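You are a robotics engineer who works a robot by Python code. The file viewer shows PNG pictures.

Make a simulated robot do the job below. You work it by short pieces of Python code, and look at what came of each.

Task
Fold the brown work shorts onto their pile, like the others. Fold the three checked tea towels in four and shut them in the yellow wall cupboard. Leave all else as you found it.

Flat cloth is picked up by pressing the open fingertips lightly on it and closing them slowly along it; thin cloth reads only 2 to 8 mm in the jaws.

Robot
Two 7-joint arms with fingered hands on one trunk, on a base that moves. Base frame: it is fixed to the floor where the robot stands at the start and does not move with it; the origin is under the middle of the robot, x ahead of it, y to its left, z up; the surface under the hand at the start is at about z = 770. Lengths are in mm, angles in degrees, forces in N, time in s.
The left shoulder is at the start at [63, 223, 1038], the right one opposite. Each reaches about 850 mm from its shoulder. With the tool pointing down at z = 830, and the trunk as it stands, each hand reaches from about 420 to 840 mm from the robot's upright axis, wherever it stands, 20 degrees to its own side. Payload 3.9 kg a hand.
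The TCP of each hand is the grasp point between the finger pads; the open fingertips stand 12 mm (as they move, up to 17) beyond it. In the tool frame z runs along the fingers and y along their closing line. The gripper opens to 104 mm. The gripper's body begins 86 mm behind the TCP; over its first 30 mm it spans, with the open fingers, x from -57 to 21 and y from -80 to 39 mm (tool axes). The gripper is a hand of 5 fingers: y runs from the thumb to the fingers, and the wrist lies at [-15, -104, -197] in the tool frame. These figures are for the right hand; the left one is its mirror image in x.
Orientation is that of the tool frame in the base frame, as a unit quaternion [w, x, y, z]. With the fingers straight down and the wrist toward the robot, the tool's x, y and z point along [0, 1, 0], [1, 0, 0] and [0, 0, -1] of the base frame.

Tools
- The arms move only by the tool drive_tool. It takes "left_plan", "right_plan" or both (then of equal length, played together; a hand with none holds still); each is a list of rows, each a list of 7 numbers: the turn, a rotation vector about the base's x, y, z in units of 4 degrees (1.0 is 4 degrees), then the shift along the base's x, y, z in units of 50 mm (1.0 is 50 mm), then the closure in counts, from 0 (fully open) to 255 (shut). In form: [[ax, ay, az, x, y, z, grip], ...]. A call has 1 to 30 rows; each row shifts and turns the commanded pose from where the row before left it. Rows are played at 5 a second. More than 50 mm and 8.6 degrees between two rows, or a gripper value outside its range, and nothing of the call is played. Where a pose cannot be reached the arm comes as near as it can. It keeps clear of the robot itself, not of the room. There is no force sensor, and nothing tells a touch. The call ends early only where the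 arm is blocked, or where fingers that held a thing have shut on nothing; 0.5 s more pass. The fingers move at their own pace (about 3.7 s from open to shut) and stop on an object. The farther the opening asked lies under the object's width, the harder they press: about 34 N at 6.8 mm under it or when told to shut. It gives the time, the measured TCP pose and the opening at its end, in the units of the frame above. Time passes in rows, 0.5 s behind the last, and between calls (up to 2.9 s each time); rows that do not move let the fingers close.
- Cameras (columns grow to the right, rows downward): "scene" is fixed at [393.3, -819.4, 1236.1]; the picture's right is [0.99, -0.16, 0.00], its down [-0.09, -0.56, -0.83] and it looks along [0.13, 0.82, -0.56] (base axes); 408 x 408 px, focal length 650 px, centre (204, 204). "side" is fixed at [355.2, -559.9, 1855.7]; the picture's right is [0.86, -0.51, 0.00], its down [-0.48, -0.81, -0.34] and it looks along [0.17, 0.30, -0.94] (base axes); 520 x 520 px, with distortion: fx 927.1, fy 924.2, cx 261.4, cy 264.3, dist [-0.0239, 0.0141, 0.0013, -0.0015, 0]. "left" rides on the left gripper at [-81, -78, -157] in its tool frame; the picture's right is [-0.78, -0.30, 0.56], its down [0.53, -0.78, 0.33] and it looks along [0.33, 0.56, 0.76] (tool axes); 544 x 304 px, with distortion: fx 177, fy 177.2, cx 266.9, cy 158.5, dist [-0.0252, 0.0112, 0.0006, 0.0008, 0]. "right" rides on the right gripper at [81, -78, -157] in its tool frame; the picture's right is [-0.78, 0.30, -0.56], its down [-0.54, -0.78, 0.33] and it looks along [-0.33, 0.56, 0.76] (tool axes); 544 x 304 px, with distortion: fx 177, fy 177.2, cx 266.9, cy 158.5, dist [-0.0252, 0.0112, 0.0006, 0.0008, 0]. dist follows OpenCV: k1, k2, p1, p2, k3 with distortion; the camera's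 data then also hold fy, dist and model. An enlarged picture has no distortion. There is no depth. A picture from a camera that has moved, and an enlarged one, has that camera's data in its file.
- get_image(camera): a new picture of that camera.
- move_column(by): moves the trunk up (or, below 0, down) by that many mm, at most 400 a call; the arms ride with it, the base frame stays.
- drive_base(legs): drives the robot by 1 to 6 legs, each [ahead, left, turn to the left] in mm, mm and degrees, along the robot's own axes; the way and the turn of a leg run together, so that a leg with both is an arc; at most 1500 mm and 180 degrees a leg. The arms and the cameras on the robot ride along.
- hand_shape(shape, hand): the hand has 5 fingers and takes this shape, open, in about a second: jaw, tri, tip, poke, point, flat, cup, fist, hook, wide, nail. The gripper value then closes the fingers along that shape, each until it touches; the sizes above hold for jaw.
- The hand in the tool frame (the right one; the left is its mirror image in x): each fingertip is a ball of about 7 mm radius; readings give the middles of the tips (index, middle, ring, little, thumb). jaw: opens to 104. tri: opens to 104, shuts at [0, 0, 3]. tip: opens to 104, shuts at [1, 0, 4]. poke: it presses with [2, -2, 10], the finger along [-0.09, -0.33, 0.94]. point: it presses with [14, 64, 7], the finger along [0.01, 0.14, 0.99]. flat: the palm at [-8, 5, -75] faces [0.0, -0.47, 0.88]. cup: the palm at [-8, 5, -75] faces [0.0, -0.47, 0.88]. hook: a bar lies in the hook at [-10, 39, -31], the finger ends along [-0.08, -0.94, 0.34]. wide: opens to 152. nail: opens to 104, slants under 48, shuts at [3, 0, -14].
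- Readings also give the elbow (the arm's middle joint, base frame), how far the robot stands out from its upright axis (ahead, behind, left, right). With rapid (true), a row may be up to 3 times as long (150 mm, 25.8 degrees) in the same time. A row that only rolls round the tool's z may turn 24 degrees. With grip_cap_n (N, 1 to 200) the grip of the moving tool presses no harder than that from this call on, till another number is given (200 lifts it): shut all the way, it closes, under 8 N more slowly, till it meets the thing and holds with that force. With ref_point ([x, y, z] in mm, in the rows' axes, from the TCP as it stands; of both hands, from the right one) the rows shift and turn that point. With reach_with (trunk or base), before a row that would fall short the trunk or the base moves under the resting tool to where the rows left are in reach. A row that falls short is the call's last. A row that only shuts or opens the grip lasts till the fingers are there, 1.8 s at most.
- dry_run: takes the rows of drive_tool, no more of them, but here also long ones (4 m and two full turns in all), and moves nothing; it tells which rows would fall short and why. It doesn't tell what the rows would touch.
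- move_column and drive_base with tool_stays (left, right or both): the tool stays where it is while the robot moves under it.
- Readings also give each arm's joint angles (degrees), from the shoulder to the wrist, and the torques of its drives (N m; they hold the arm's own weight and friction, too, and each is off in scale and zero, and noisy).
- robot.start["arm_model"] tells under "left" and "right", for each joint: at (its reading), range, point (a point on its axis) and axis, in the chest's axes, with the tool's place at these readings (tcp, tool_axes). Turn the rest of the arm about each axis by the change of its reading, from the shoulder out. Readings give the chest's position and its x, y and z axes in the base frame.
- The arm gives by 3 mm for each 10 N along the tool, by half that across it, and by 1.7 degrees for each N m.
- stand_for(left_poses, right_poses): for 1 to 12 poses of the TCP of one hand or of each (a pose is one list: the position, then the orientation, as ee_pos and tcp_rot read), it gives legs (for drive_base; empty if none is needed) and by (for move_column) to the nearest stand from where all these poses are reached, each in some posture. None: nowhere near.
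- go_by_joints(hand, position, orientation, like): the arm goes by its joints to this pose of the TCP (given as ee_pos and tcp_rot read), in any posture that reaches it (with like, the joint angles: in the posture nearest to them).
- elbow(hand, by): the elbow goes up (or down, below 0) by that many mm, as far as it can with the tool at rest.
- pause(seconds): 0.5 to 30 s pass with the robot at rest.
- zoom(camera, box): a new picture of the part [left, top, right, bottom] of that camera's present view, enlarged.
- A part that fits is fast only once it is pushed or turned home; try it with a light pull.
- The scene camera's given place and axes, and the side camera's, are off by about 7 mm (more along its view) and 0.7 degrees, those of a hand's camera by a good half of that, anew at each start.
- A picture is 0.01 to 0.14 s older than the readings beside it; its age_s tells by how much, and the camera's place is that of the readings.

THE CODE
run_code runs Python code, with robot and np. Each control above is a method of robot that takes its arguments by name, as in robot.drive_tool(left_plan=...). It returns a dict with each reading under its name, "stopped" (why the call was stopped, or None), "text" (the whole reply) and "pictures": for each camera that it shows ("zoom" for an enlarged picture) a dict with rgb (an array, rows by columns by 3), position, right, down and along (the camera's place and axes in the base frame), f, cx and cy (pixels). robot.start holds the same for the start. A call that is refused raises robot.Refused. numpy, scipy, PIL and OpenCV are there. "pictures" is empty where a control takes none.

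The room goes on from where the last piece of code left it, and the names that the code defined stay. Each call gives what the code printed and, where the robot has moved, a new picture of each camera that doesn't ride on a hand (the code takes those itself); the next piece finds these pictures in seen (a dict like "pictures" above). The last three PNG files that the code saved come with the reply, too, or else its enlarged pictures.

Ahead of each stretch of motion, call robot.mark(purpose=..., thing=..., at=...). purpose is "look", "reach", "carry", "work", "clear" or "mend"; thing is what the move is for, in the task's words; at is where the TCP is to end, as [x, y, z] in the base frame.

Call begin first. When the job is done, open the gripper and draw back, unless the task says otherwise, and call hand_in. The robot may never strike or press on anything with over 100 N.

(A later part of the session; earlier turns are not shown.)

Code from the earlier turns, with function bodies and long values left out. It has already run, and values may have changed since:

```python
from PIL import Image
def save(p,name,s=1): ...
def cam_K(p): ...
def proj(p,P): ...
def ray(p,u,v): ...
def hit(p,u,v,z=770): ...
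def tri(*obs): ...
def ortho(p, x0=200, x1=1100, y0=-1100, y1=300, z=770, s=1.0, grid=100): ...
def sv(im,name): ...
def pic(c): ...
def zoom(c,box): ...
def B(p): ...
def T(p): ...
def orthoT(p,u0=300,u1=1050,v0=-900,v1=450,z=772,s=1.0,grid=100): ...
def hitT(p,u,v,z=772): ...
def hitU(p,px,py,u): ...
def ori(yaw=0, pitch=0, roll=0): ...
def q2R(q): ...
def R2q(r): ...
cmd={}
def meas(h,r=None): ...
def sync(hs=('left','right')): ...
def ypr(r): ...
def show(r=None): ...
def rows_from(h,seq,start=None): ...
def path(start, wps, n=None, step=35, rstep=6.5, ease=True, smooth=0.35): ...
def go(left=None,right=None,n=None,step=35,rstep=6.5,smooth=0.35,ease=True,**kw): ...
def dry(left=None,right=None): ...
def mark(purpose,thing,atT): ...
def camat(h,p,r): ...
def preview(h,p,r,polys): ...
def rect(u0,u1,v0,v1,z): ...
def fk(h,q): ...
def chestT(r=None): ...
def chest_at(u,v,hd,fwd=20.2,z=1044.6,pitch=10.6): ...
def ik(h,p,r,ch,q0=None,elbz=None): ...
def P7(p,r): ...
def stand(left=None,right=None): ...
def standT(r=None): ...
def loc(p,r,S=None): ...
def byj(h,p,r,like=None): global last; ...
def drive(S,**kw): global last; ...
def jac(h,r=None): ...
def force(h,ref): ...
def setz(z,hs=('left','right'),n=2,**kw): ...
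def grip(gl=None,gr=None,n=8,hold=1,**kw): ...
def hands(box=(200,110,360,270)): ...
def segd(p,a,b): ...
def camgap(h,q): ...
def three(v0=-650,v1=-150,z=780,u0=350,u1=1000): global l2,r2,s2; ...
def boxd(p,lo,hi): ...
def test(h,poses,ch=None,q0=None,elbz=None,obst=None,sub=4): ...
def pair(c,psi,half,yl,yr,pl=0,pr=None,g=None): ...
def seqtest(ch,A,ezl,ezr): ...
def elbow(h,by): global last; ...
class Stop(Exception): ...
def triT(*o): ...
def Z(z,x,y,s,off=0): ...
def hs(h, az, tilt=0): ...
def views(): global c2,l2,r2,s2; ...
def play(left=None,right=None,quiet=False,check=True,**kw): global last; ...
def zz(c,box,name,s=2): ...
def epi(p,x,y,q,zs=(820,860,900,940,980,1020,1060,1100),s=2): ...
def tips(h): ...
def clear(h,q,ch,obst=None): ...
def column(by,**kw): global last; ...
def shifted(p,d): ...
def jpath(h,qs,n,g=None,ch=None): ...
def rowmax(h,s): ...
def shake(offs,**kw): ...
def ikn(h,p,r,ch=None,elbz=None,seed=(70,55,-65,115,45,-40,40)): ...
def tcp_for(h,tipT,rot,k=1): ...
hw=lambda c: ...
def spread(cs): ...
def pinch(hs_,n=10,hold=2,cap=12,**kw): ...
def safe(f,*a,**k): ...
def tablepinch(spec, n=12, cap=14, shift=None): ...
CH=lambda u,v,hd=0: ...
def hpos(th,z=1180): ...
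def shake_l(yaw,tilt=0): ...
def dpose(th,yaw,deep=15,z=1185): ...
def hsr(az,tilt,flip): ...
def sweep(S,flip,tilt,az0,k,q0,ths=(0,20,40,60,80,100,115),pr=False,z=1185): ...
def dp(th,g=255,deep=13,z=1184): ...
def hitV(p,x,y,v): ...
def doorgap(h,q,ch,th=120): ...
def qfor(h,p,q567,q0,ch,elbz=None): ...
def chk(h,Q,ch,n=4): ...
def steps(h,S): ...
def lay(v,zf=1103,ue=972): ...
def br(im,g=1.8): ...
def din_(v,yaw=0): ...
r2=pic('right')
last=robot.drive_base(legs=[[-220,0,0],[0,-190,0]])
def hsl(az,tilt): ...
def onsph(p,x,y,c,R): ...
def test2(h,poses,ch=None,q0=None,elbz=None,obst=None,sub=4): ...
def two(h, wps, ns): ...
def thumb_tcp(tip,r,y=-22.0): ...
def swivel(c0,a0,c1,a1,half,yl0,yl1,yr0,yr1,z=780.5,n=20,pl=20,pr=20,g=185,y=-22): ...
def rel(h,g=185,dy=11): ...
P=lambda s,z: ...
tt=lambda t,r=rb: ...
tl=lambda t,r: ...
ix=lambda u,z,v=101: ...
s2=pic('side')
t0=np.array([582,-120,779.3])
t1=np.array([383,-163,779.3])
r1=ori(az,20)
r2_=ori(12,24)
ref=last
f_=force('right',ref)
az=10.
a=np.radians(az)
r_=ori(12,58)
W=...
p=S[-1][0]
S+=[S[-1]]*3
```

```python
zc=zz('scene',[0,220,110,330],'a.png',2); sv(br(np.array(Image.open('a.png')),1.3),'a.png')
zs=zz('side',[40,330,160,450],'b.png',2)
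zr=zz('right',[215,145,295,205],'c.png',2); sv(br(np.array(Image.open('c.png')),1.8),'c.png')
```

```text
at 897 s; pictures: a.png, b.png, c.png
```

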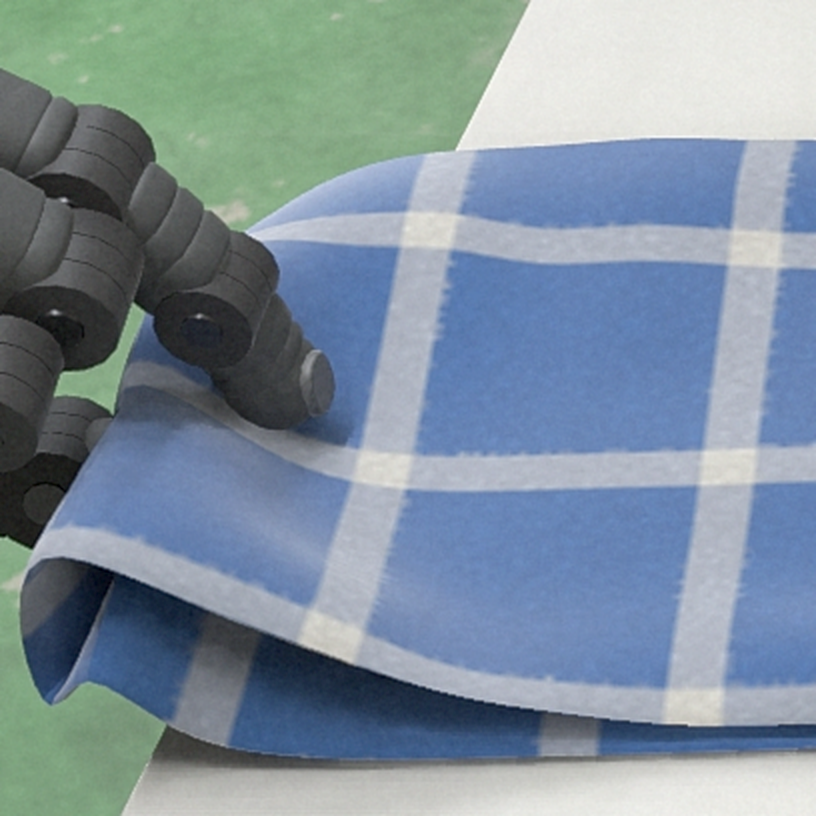

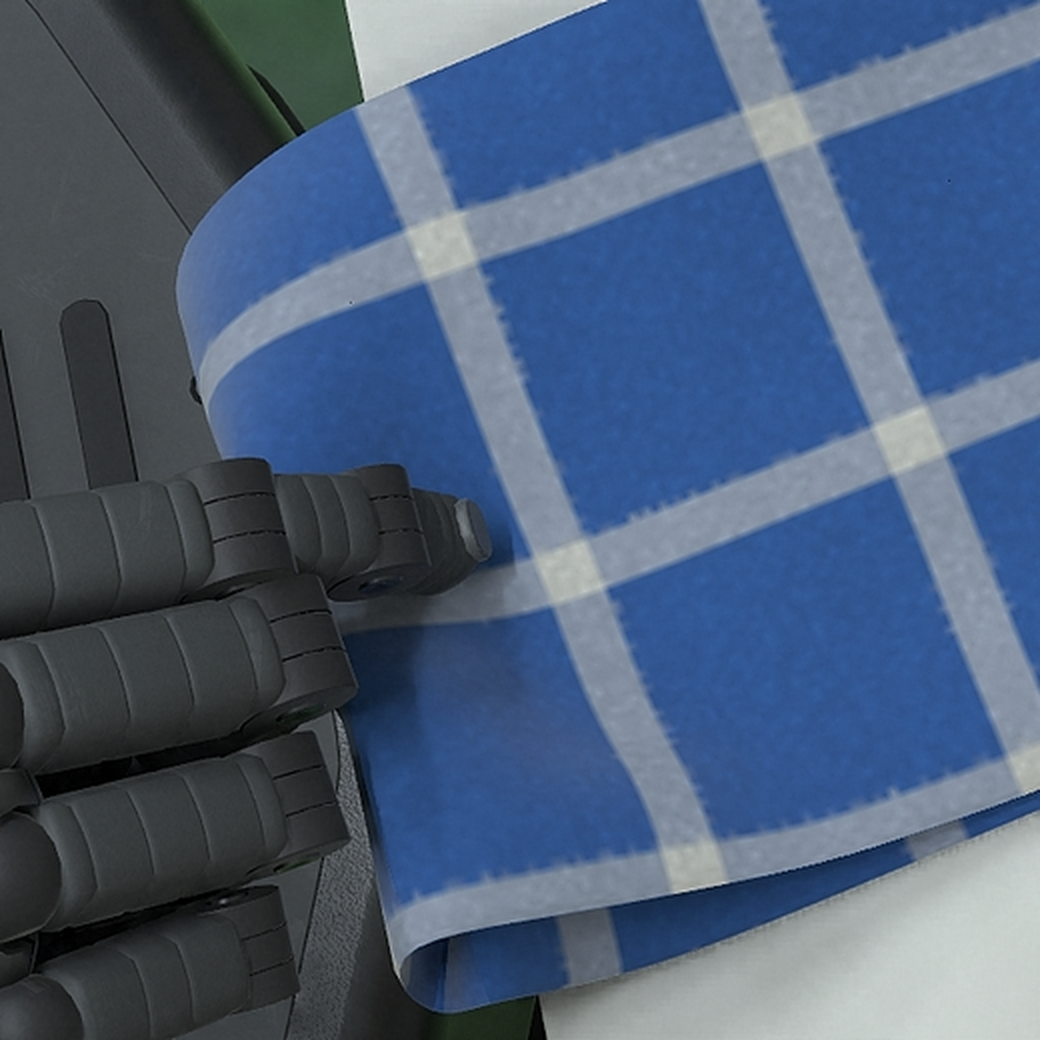

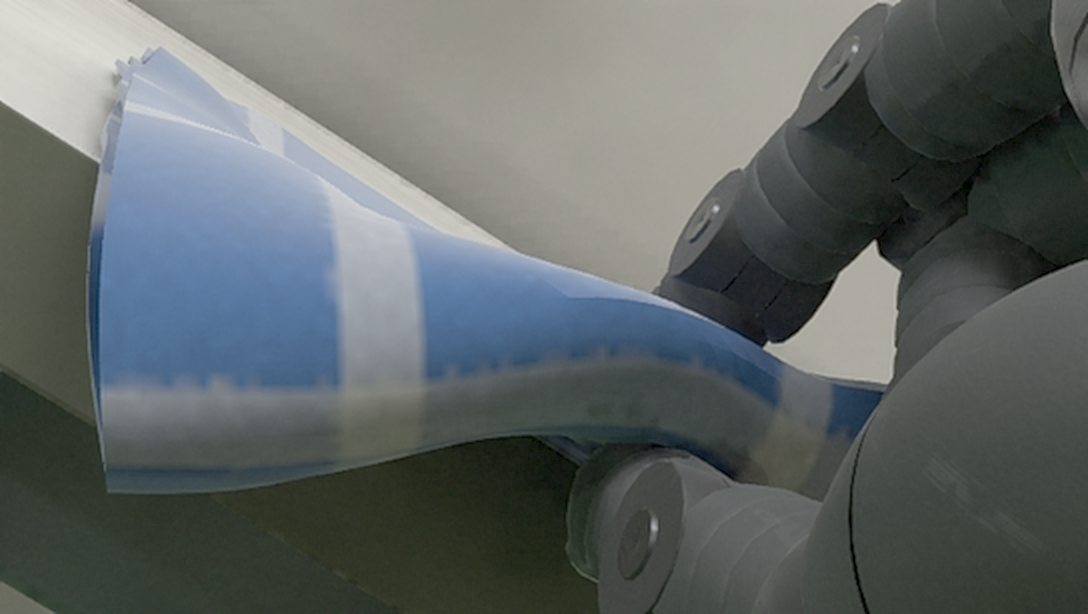

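```python
R=[((378,-163,850),ori(12,42),255),((465,-135,965),ori(10,26),255),((530,-72,1110),ori(6,26),255),((557,-42,1200),ori(4,28),255)]
q=test2('right',R)
ch=CH(135,65)
R2=[((660,45,1200),ori(4,28),255),((760,45,1200),ori(4,32),255),((856,45,1198),ori(4,37),255),((892,45,1174),ori(4,35),255),((915,45,1142),ori(4,31),255)]
test2('right',R2,ch=ch,q0=q)
```

```text
r [ 378. -163.  850.] e 0.0 q [-15.  44. -39. 132. -55. -42.  79.] elb [ -10. -459.  950.] cam 107 cup/table [416  58] door 477
   r [ 465. -135.  965.] e 0.0 q [ 27.  35. -42. 137.   2. -81.  47.] elb [ 179. -420.  948.] cam 107 cup/table [277  58] door 367
   r [ 530.  -72. 1110.] e 0.0 q [  57.   14.  -41.  123.   10. -104.   42.] elb [ 319. -309. 1019.] cam 107 cup/table [225  85] door 265
   r [ 557.  -42. 1200.] e 0.0 q [  71.    5.  -39.  110.   11. -108.   41.] elb [ 359. -261. 1091.] cam 107 cup/table [195 198] door 225
   r [ 660.   45. 1200.] e 0.0 q [  71.    5.  -39.  111.   11. -108.   41.] elb [ 465. -174. 1091.] cam 107 cup/table [ 97 250] door 98
   r [ 760.   45. 1200.] e 0.0 q [ 73.   5. -40.  92.   9. -88.  38.] elb [ 468. -175. 1100.] cam 107 cup/table [ 27 251] door 61
   r [ 856.   45. 1198.] e 0.0 q [ 77.   2. -40.  69.   6. -66.  37.] elb [ 474. -157. 1122.] cam 107 cup/table [ 18 263] door 17
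   r [ 892.   45. 1174.] e 0.0 q [ 80.  -1. -40.  56.   7. -58.  35.] elb [ 476. -140. 1136.] cam 107 cup/table [ 19 285] door 12
   r [ 915.   45. 1142.] e 0.0 q [ 82.  -4. -40.  42.  10. -53.  32.] elb [ 477. -120. 1152.] cam 107 cup/table [ 18 299] door 20
at 897 s; pictures: none, as the robot has not moved
```

```python
mark('carry','blue tea towel into the yellow cupboard',(915,45,1142))
safe(go,right=R,n=18)
print(last['right_grip_width'])
drive((135,65,0))
views(); zr=zz('right',[130,100,350,300],'c.png',2)
```

```text
t 901.5 stopped: None
  left [530.1 151.2 864.3] ypr [-0.2 37.8 -0.2] w 28.8 err [ 0.1  1.2 -0.7] elb [159.9 419.8 968. ] q [ 25.6  44.6 -57.8 117.5 -28.9 -60.4  80.6]
  right [ 559.3  -41.3 1199. ] ypr [ 4.  28.1 -0.1] w 12.8 err [ 2.3  0.7 -1. ] elb [ 366.5 -303.3 1132. ] q [  79.3   13.   -49.1  110.2   21.2 -104.9   52.8]
  base [ 32.  -22.6] -0.1 chest [  10.6  -20.1 1189. ] trunk [-304.0, 87.0]
12.8
t 903.6 stopped: None
  left [633.6 238.7 864.7] ypr [-0.  37.8 -0.2] w 28.8 err [0. 0. 0.] elb [262.8 506.7 969. ] q [ 25.6  44.6 -57.8 117.5 -28.9 -60.5  80.6]
  right [ 662.    46.  1199.4] ypr [ 4.1 28.1 -0.1] w 12.8 err [0. 0. 0.] elb [ 471.6 -216.7 1132. ] q [  79.2   13.   -49.1  110.5   21.2 -105.    52.8]
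  base [134.8  66.9] 0.0 chest [ 114.3   66.6 1189. ] trunk [-304.0, 88.0]
at 905 s; pictures: scene, side, a.png, b.png, c.png
```

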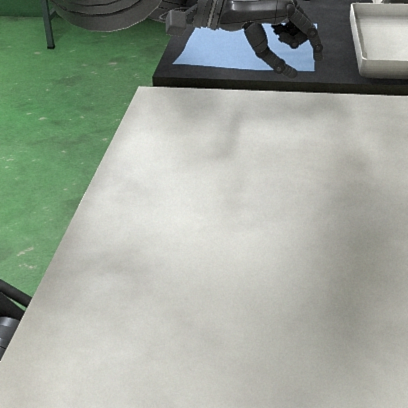

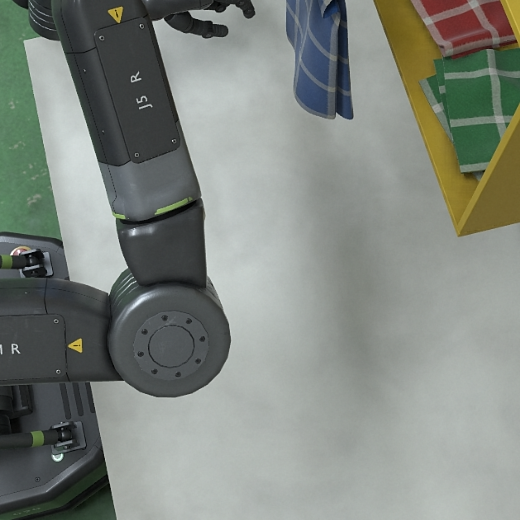

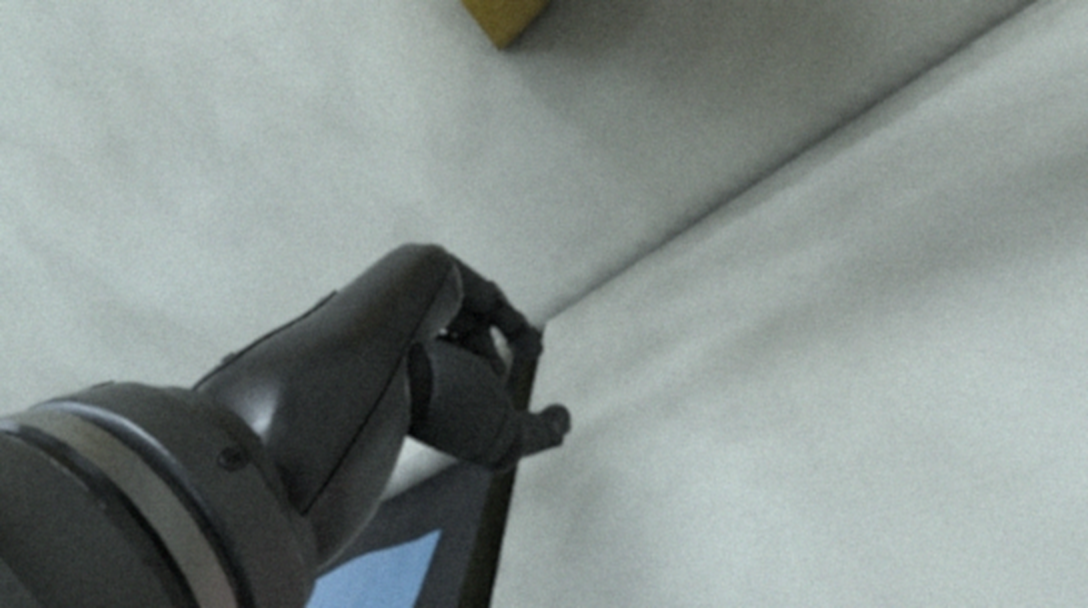

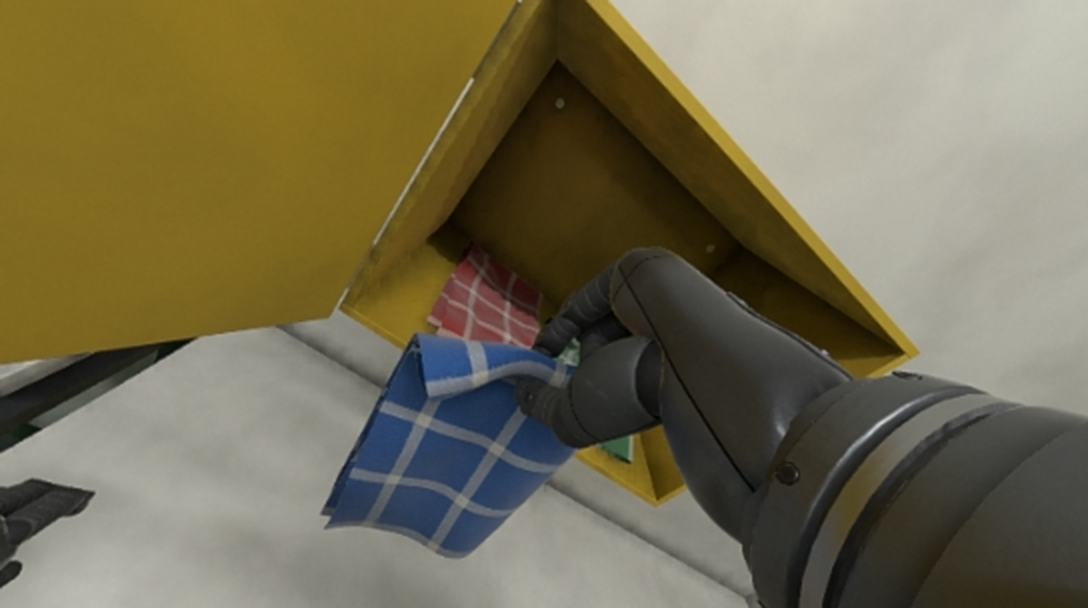

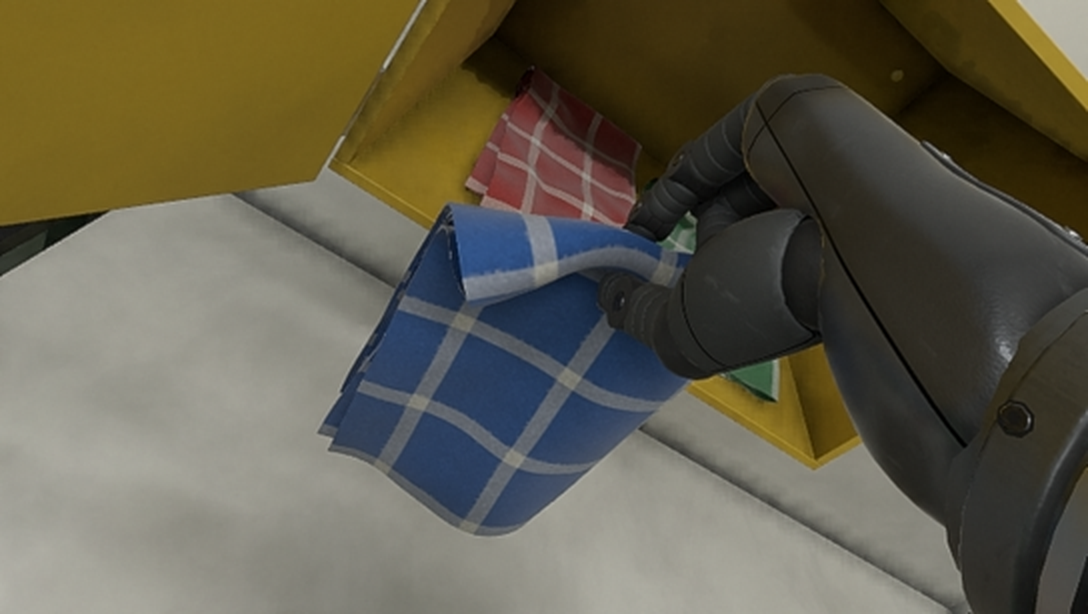

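```python
cmd['right']=(cmd['right'][0],cmd['right'][1],255)
R2=[((760,45,1200),ori(4,32),255),((850,45,1197),ori(4,37),255)]
test2('right',R2)
safe(go,right=R2,n=11)
views(); zs=zz('side',[380,0,520,140],'a.png',2); sv(orthoT(zs,720,900,-80,120,1112,4,25),'c.png')
```

```text
r [ 760.   45. 1200.] e 0.0 q [ 80.  12. -50.  92.  17. -86.  48.] elb [ 472. -210. 1135.] cam 107 cup/table [ 27 292] door 61
   r [ 850.   45. 1197.] e 0.0 q [ 82.   8. -52.  72.  14. -66.  46.] elb [ 477. -186. 1146.] cam 107 cup/table [ 19 297] door 20
t 910.6 stopped: None
  left [633.8 238.9 864.3] ypr [-0.  37.8 -0.2] w 28.8 err [ 0.2  0.3 -0.4] elb [262.8 506.7 969. ] q [ 25.5  44.6 -57.8 117.5 -29.  -60.4  80.7]
  right [ 848.6   45.  1198. ] ypr [ 4.1 36.9  0.1] w 12.8 err [-1.4 -0.   1. ] elb [ 476.6 -187.2 1144. ] q [ 81.5   7.9 -50.8  72.2  13.1 -67.3  45.1]
  base [134.8  66.9] 0.0 chest [ 115.    66.9 1189.6] trunk [-304.0, 88.0]
at 911 s; pictures: scene, side, b.png, a.png, c.png
```

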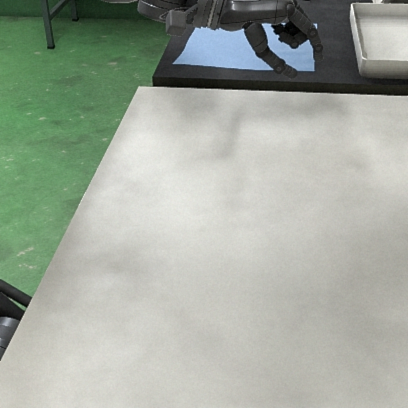

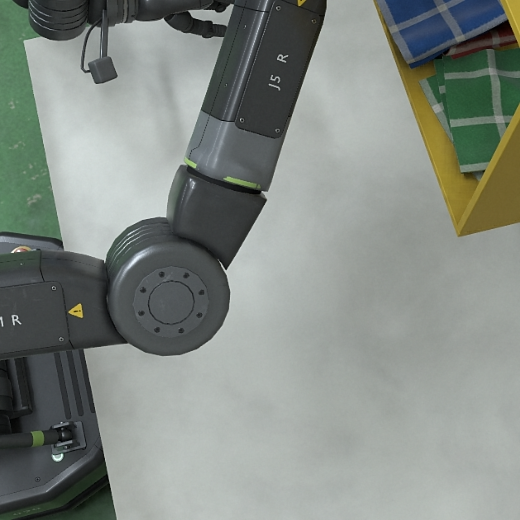

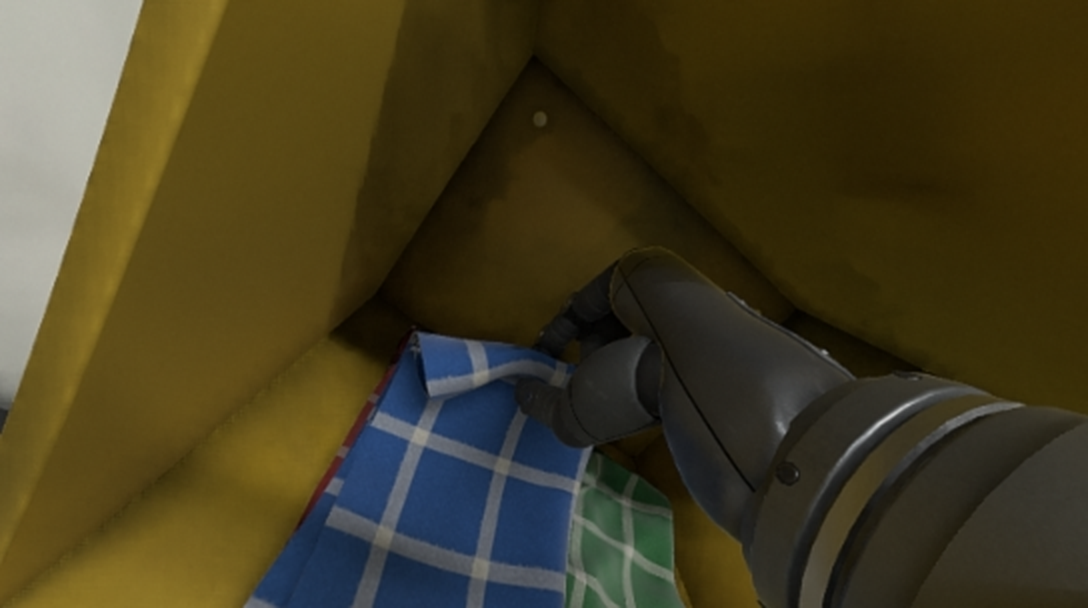

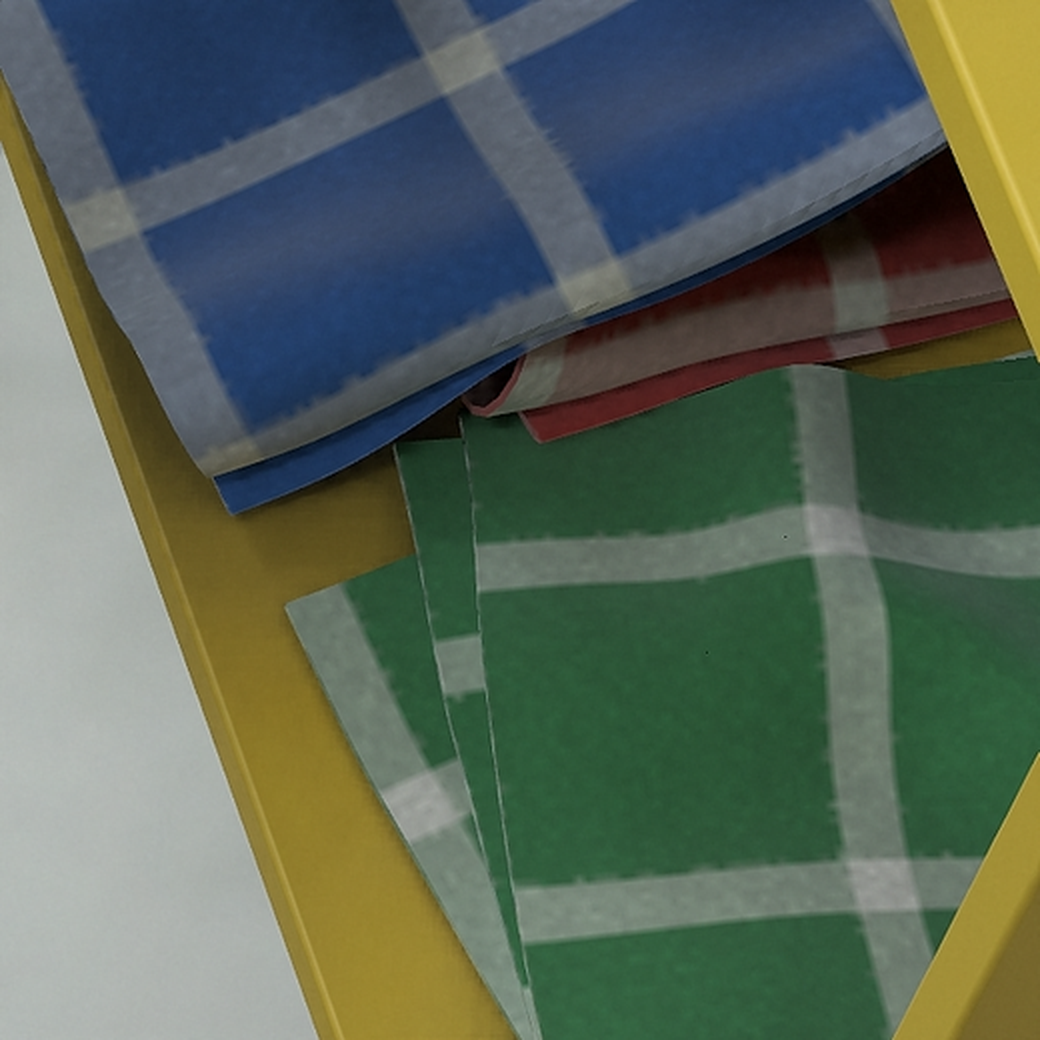

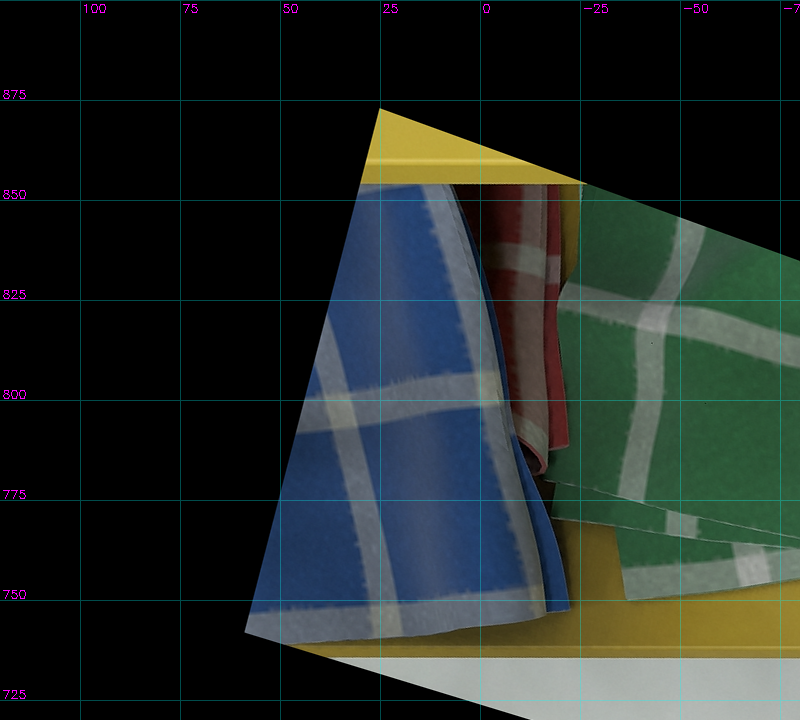

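```python
R2=[((874,45,1194),ori(4,38),255),((904,45,1170),ori(4,35),255),((922,45,1143),ori(4,31),255)]
test2('right',R2)
safe(go,right=R2,n=8)
views(); zs=zz('side',[380,0,520,140],'a.png',2); sv(orthoT(zs,720,900,-80,120,1116,4,25),'a.png')
zr=zz('right',[140,110,340,260],'c.png',2); sv(br(np.array(Image.open('c.png')),1.7),'c.png')
```

```text
r [ 874.   45. 1194.] e 0.0 q [ 82.   6. -51.  65.  12. -61.  45.] elb [ 479. -174. 1149.] cam 107 cup/table [ 23 305] door 13
   r [ 904.   45. 1170.] e 0.0 q [ 84.   2. -51.  52.  15. -55.  41.] elb [ 481. -151. 1159.] cam 107 cup/table [ 19 311] door 13
   r [ 922.   45. 1143.] e 0.0 q [ 86.  -2. -51.  39.  19. -50.  37.] elb [ 480. -127. 1171.] cam 107 cup/table [ 18 322] door 26
t 912.5 stopped: None
  left [633.9 239.1 864.1] ypr [-0.  37.8 -0.2] w 28.8 err [ 0.3  0.4 -0.6] elb [262.8 506.7 969. ] q [ 25.5  44.5 -57.8 117.5 -29.  -60.5  80.6]
  right [ 920.9   44.4 1143.4] ypr [ 4.2 31.2 -0.1] w 12.8 err [-1.1 -0.6  0.4] elb [ 479.5 -132.2 1168. ] q [ 85.7  -1.7 -50.   40.7  17.6 -50.5  36.9]
  base [134.8  66.9] 0.0 chest [ 115.4   67.2 1189.7] trunk [-304.0, 88.0]
at 913 s; pictures: scene, side, b.png, a.png, c.png
```

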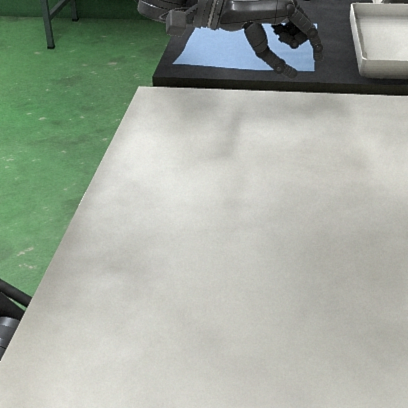

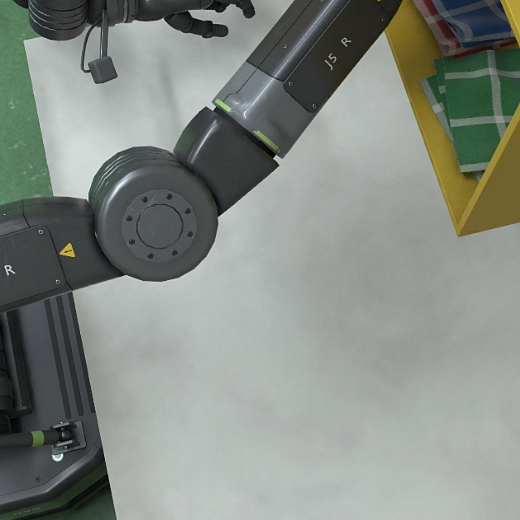

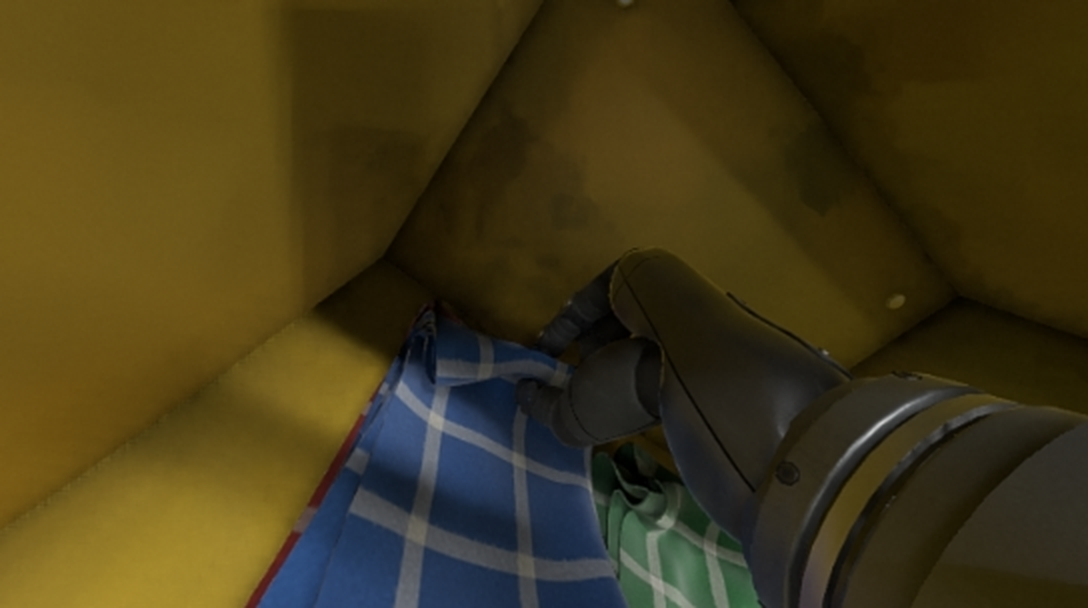

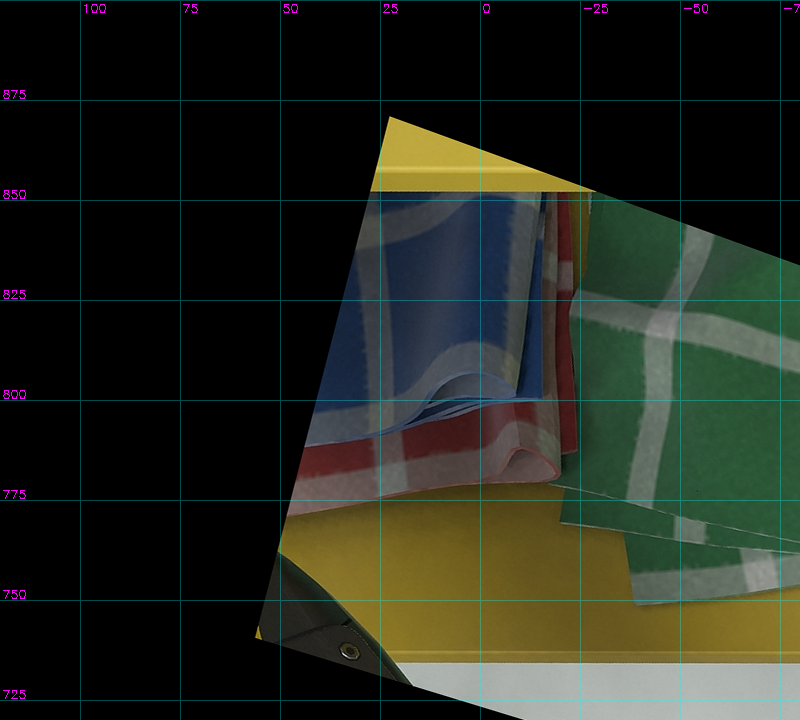

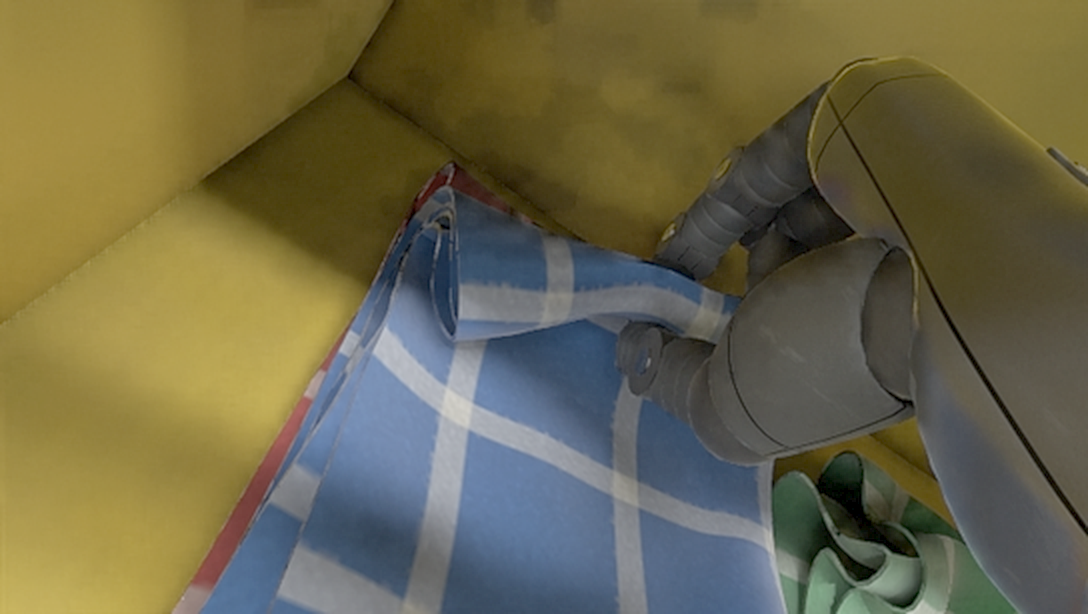

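```python
mark('clear','blue tea towel',(948,45,1196))
p,r,_=cmd['right']
S=[(p+r.apply([0,15,0])*min(1,i/5),r,255-80*min(1,i/5)) for i in range(1,7)]
W=[((942,45,1172),ori(5,38),175),((950,45,1196),ori(6,45),175)]
S+=path(S[-1],W,7)
test2('right',[S[5]]+W)
safe(play,right=S)
views(); zr=zz('right',[140,110,340,260],'c.png',2); sv(br(np.array(Image.open('c.png')),1.7),'c.png')
```

```text
r [ 935.   46. 1151.] e 0.0 q [ 90.  -6. -49.  29.  20. -45.  33.] elb [ 479. -106. 1191.] cam 107 cup/table [ 18 333] door 40
   r [ 942.   45. 1172.] e 0.0 q [ 88.  -3. -50.  34.  15. -41.  38.] elb [ 481. -120. 1181.] cam 107 cup/table [ 19 341] door 48
   r [ 950.   45. 1196.] e 0.0 q [ 87.  -2. -50.  36.   9. -36.  43.] elb [ 481. -127. 1178.] cam 107 cup/table [ 23 338] door 49
t 915.5 stopped: None
  left [633.9 239.  864.2] ypr [-0.  37.8 -0.2] w 28.8 err [ 0.3  0.3 -0.5] elb [262.8 506.7 969. ] q [ 25.5  44.6 -57.8 117.6 -29.  -60.5  80.6]
  right [ 948.7   44.7 1196.4] ypr [ 6.  45.  -0.1] w 34.0 err [-1.3 -0.3  0.4] elb [ 480.9 -144.3 1199. ] q [ 92.2   0.9 -68.   37.2  18.2 -35.2  52.8]
  base [134.8  66.9] 0.0 chest [ 115.4   67.  1189.2] trunk [-304.0, 88.0]
at 915 s; pictures: scene, side, a.png, b.png, c.png
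```

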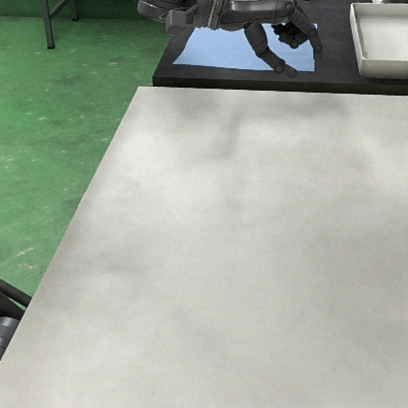

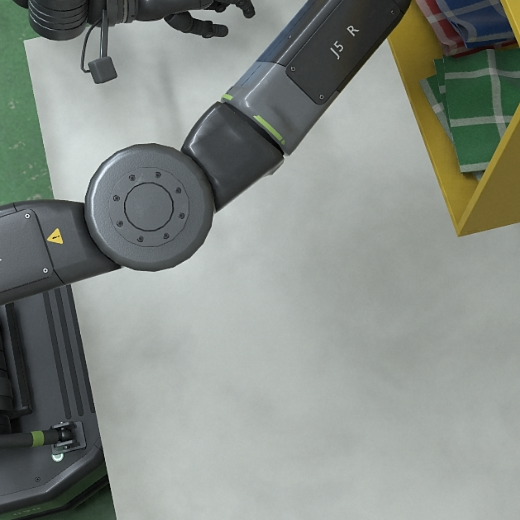

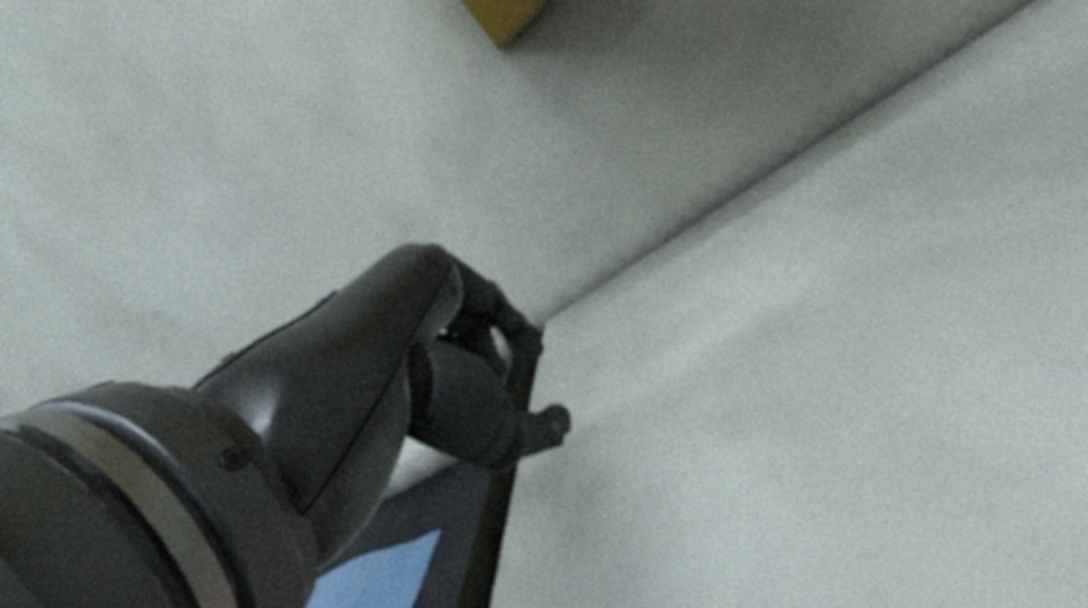

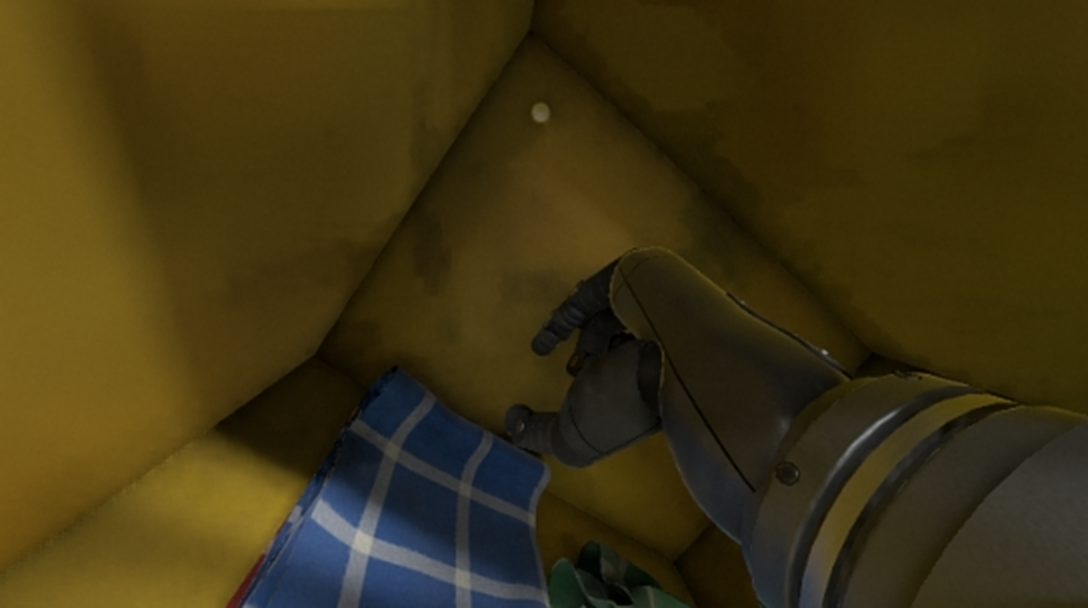

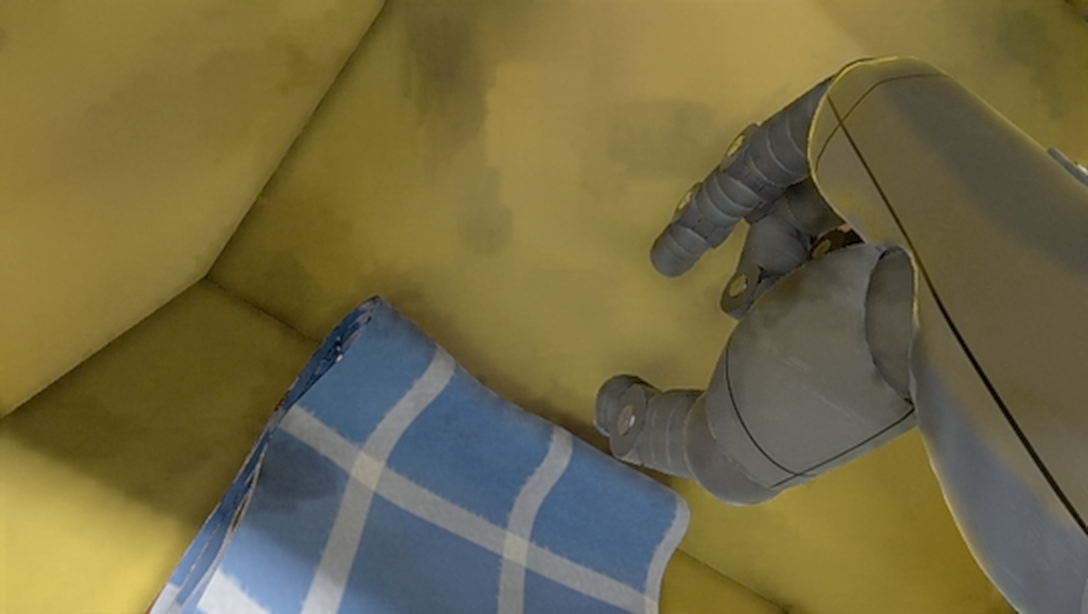

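```python
mark('clear','blue tea towel',(790,-95,1190))
R=[((870,10,1196),ori(4,44),180),((790,-95,1190),ori(0,40),185)]
test2('right',R)
safe(go,right=R,n=8)
r4=pic('right'); save(r4,'b.png',2)
zr=zz('right',[130,110,340,300],'c.png',2); sv(br(np.array(Image.open('c.png')),1.5),'c.png')
sv(br(orthoT(r4,720,1010,-200,180,1112,3,50),1.5),'a.png')
```

```text
r [ 870.   10. 1196.] e 0.0 q [ 87.  18. -67.  74.  15. -56.  60.] elb [ 471. -237. 1170.] cam 107 cup/table [ 30 330] door 36
   r [ 790.  -95. 1190.] e 0.0 q [ 84.  38. -64.  99.  22. -68.  60.] elb [ 422. -341. 1162.] cam 107 cup/table [ 21 307] door 77
t 917.7 stopped: None
  left [634.1 238.3 864.2] ypr [-0.  37.8 -0.2] w 28.8 err [ 0.5 -0.4 -0.5] elb [262.8 506.7 969. ] q [ 25.5  44.5 -57.8 117.3 -29.  -60.3  80.7]
  right [ 789.4  -96.7 1189.9] ypr [ 0.  40.1 -0. ] w 31.0 err [-0.6 -1.7 -0.1] elb [ 420.7 -346.9 1169. ] q [ 85.6  38.4 -66.2  99.4  22.8 -67.4  61. ]
  base [134.8  66.9] 0.0 chest [ 114.8   66.1 1189.8] trunk [-304.0, 88.0]
at 918 s; pictures: scene, side, b.png, c.png, a.png
```

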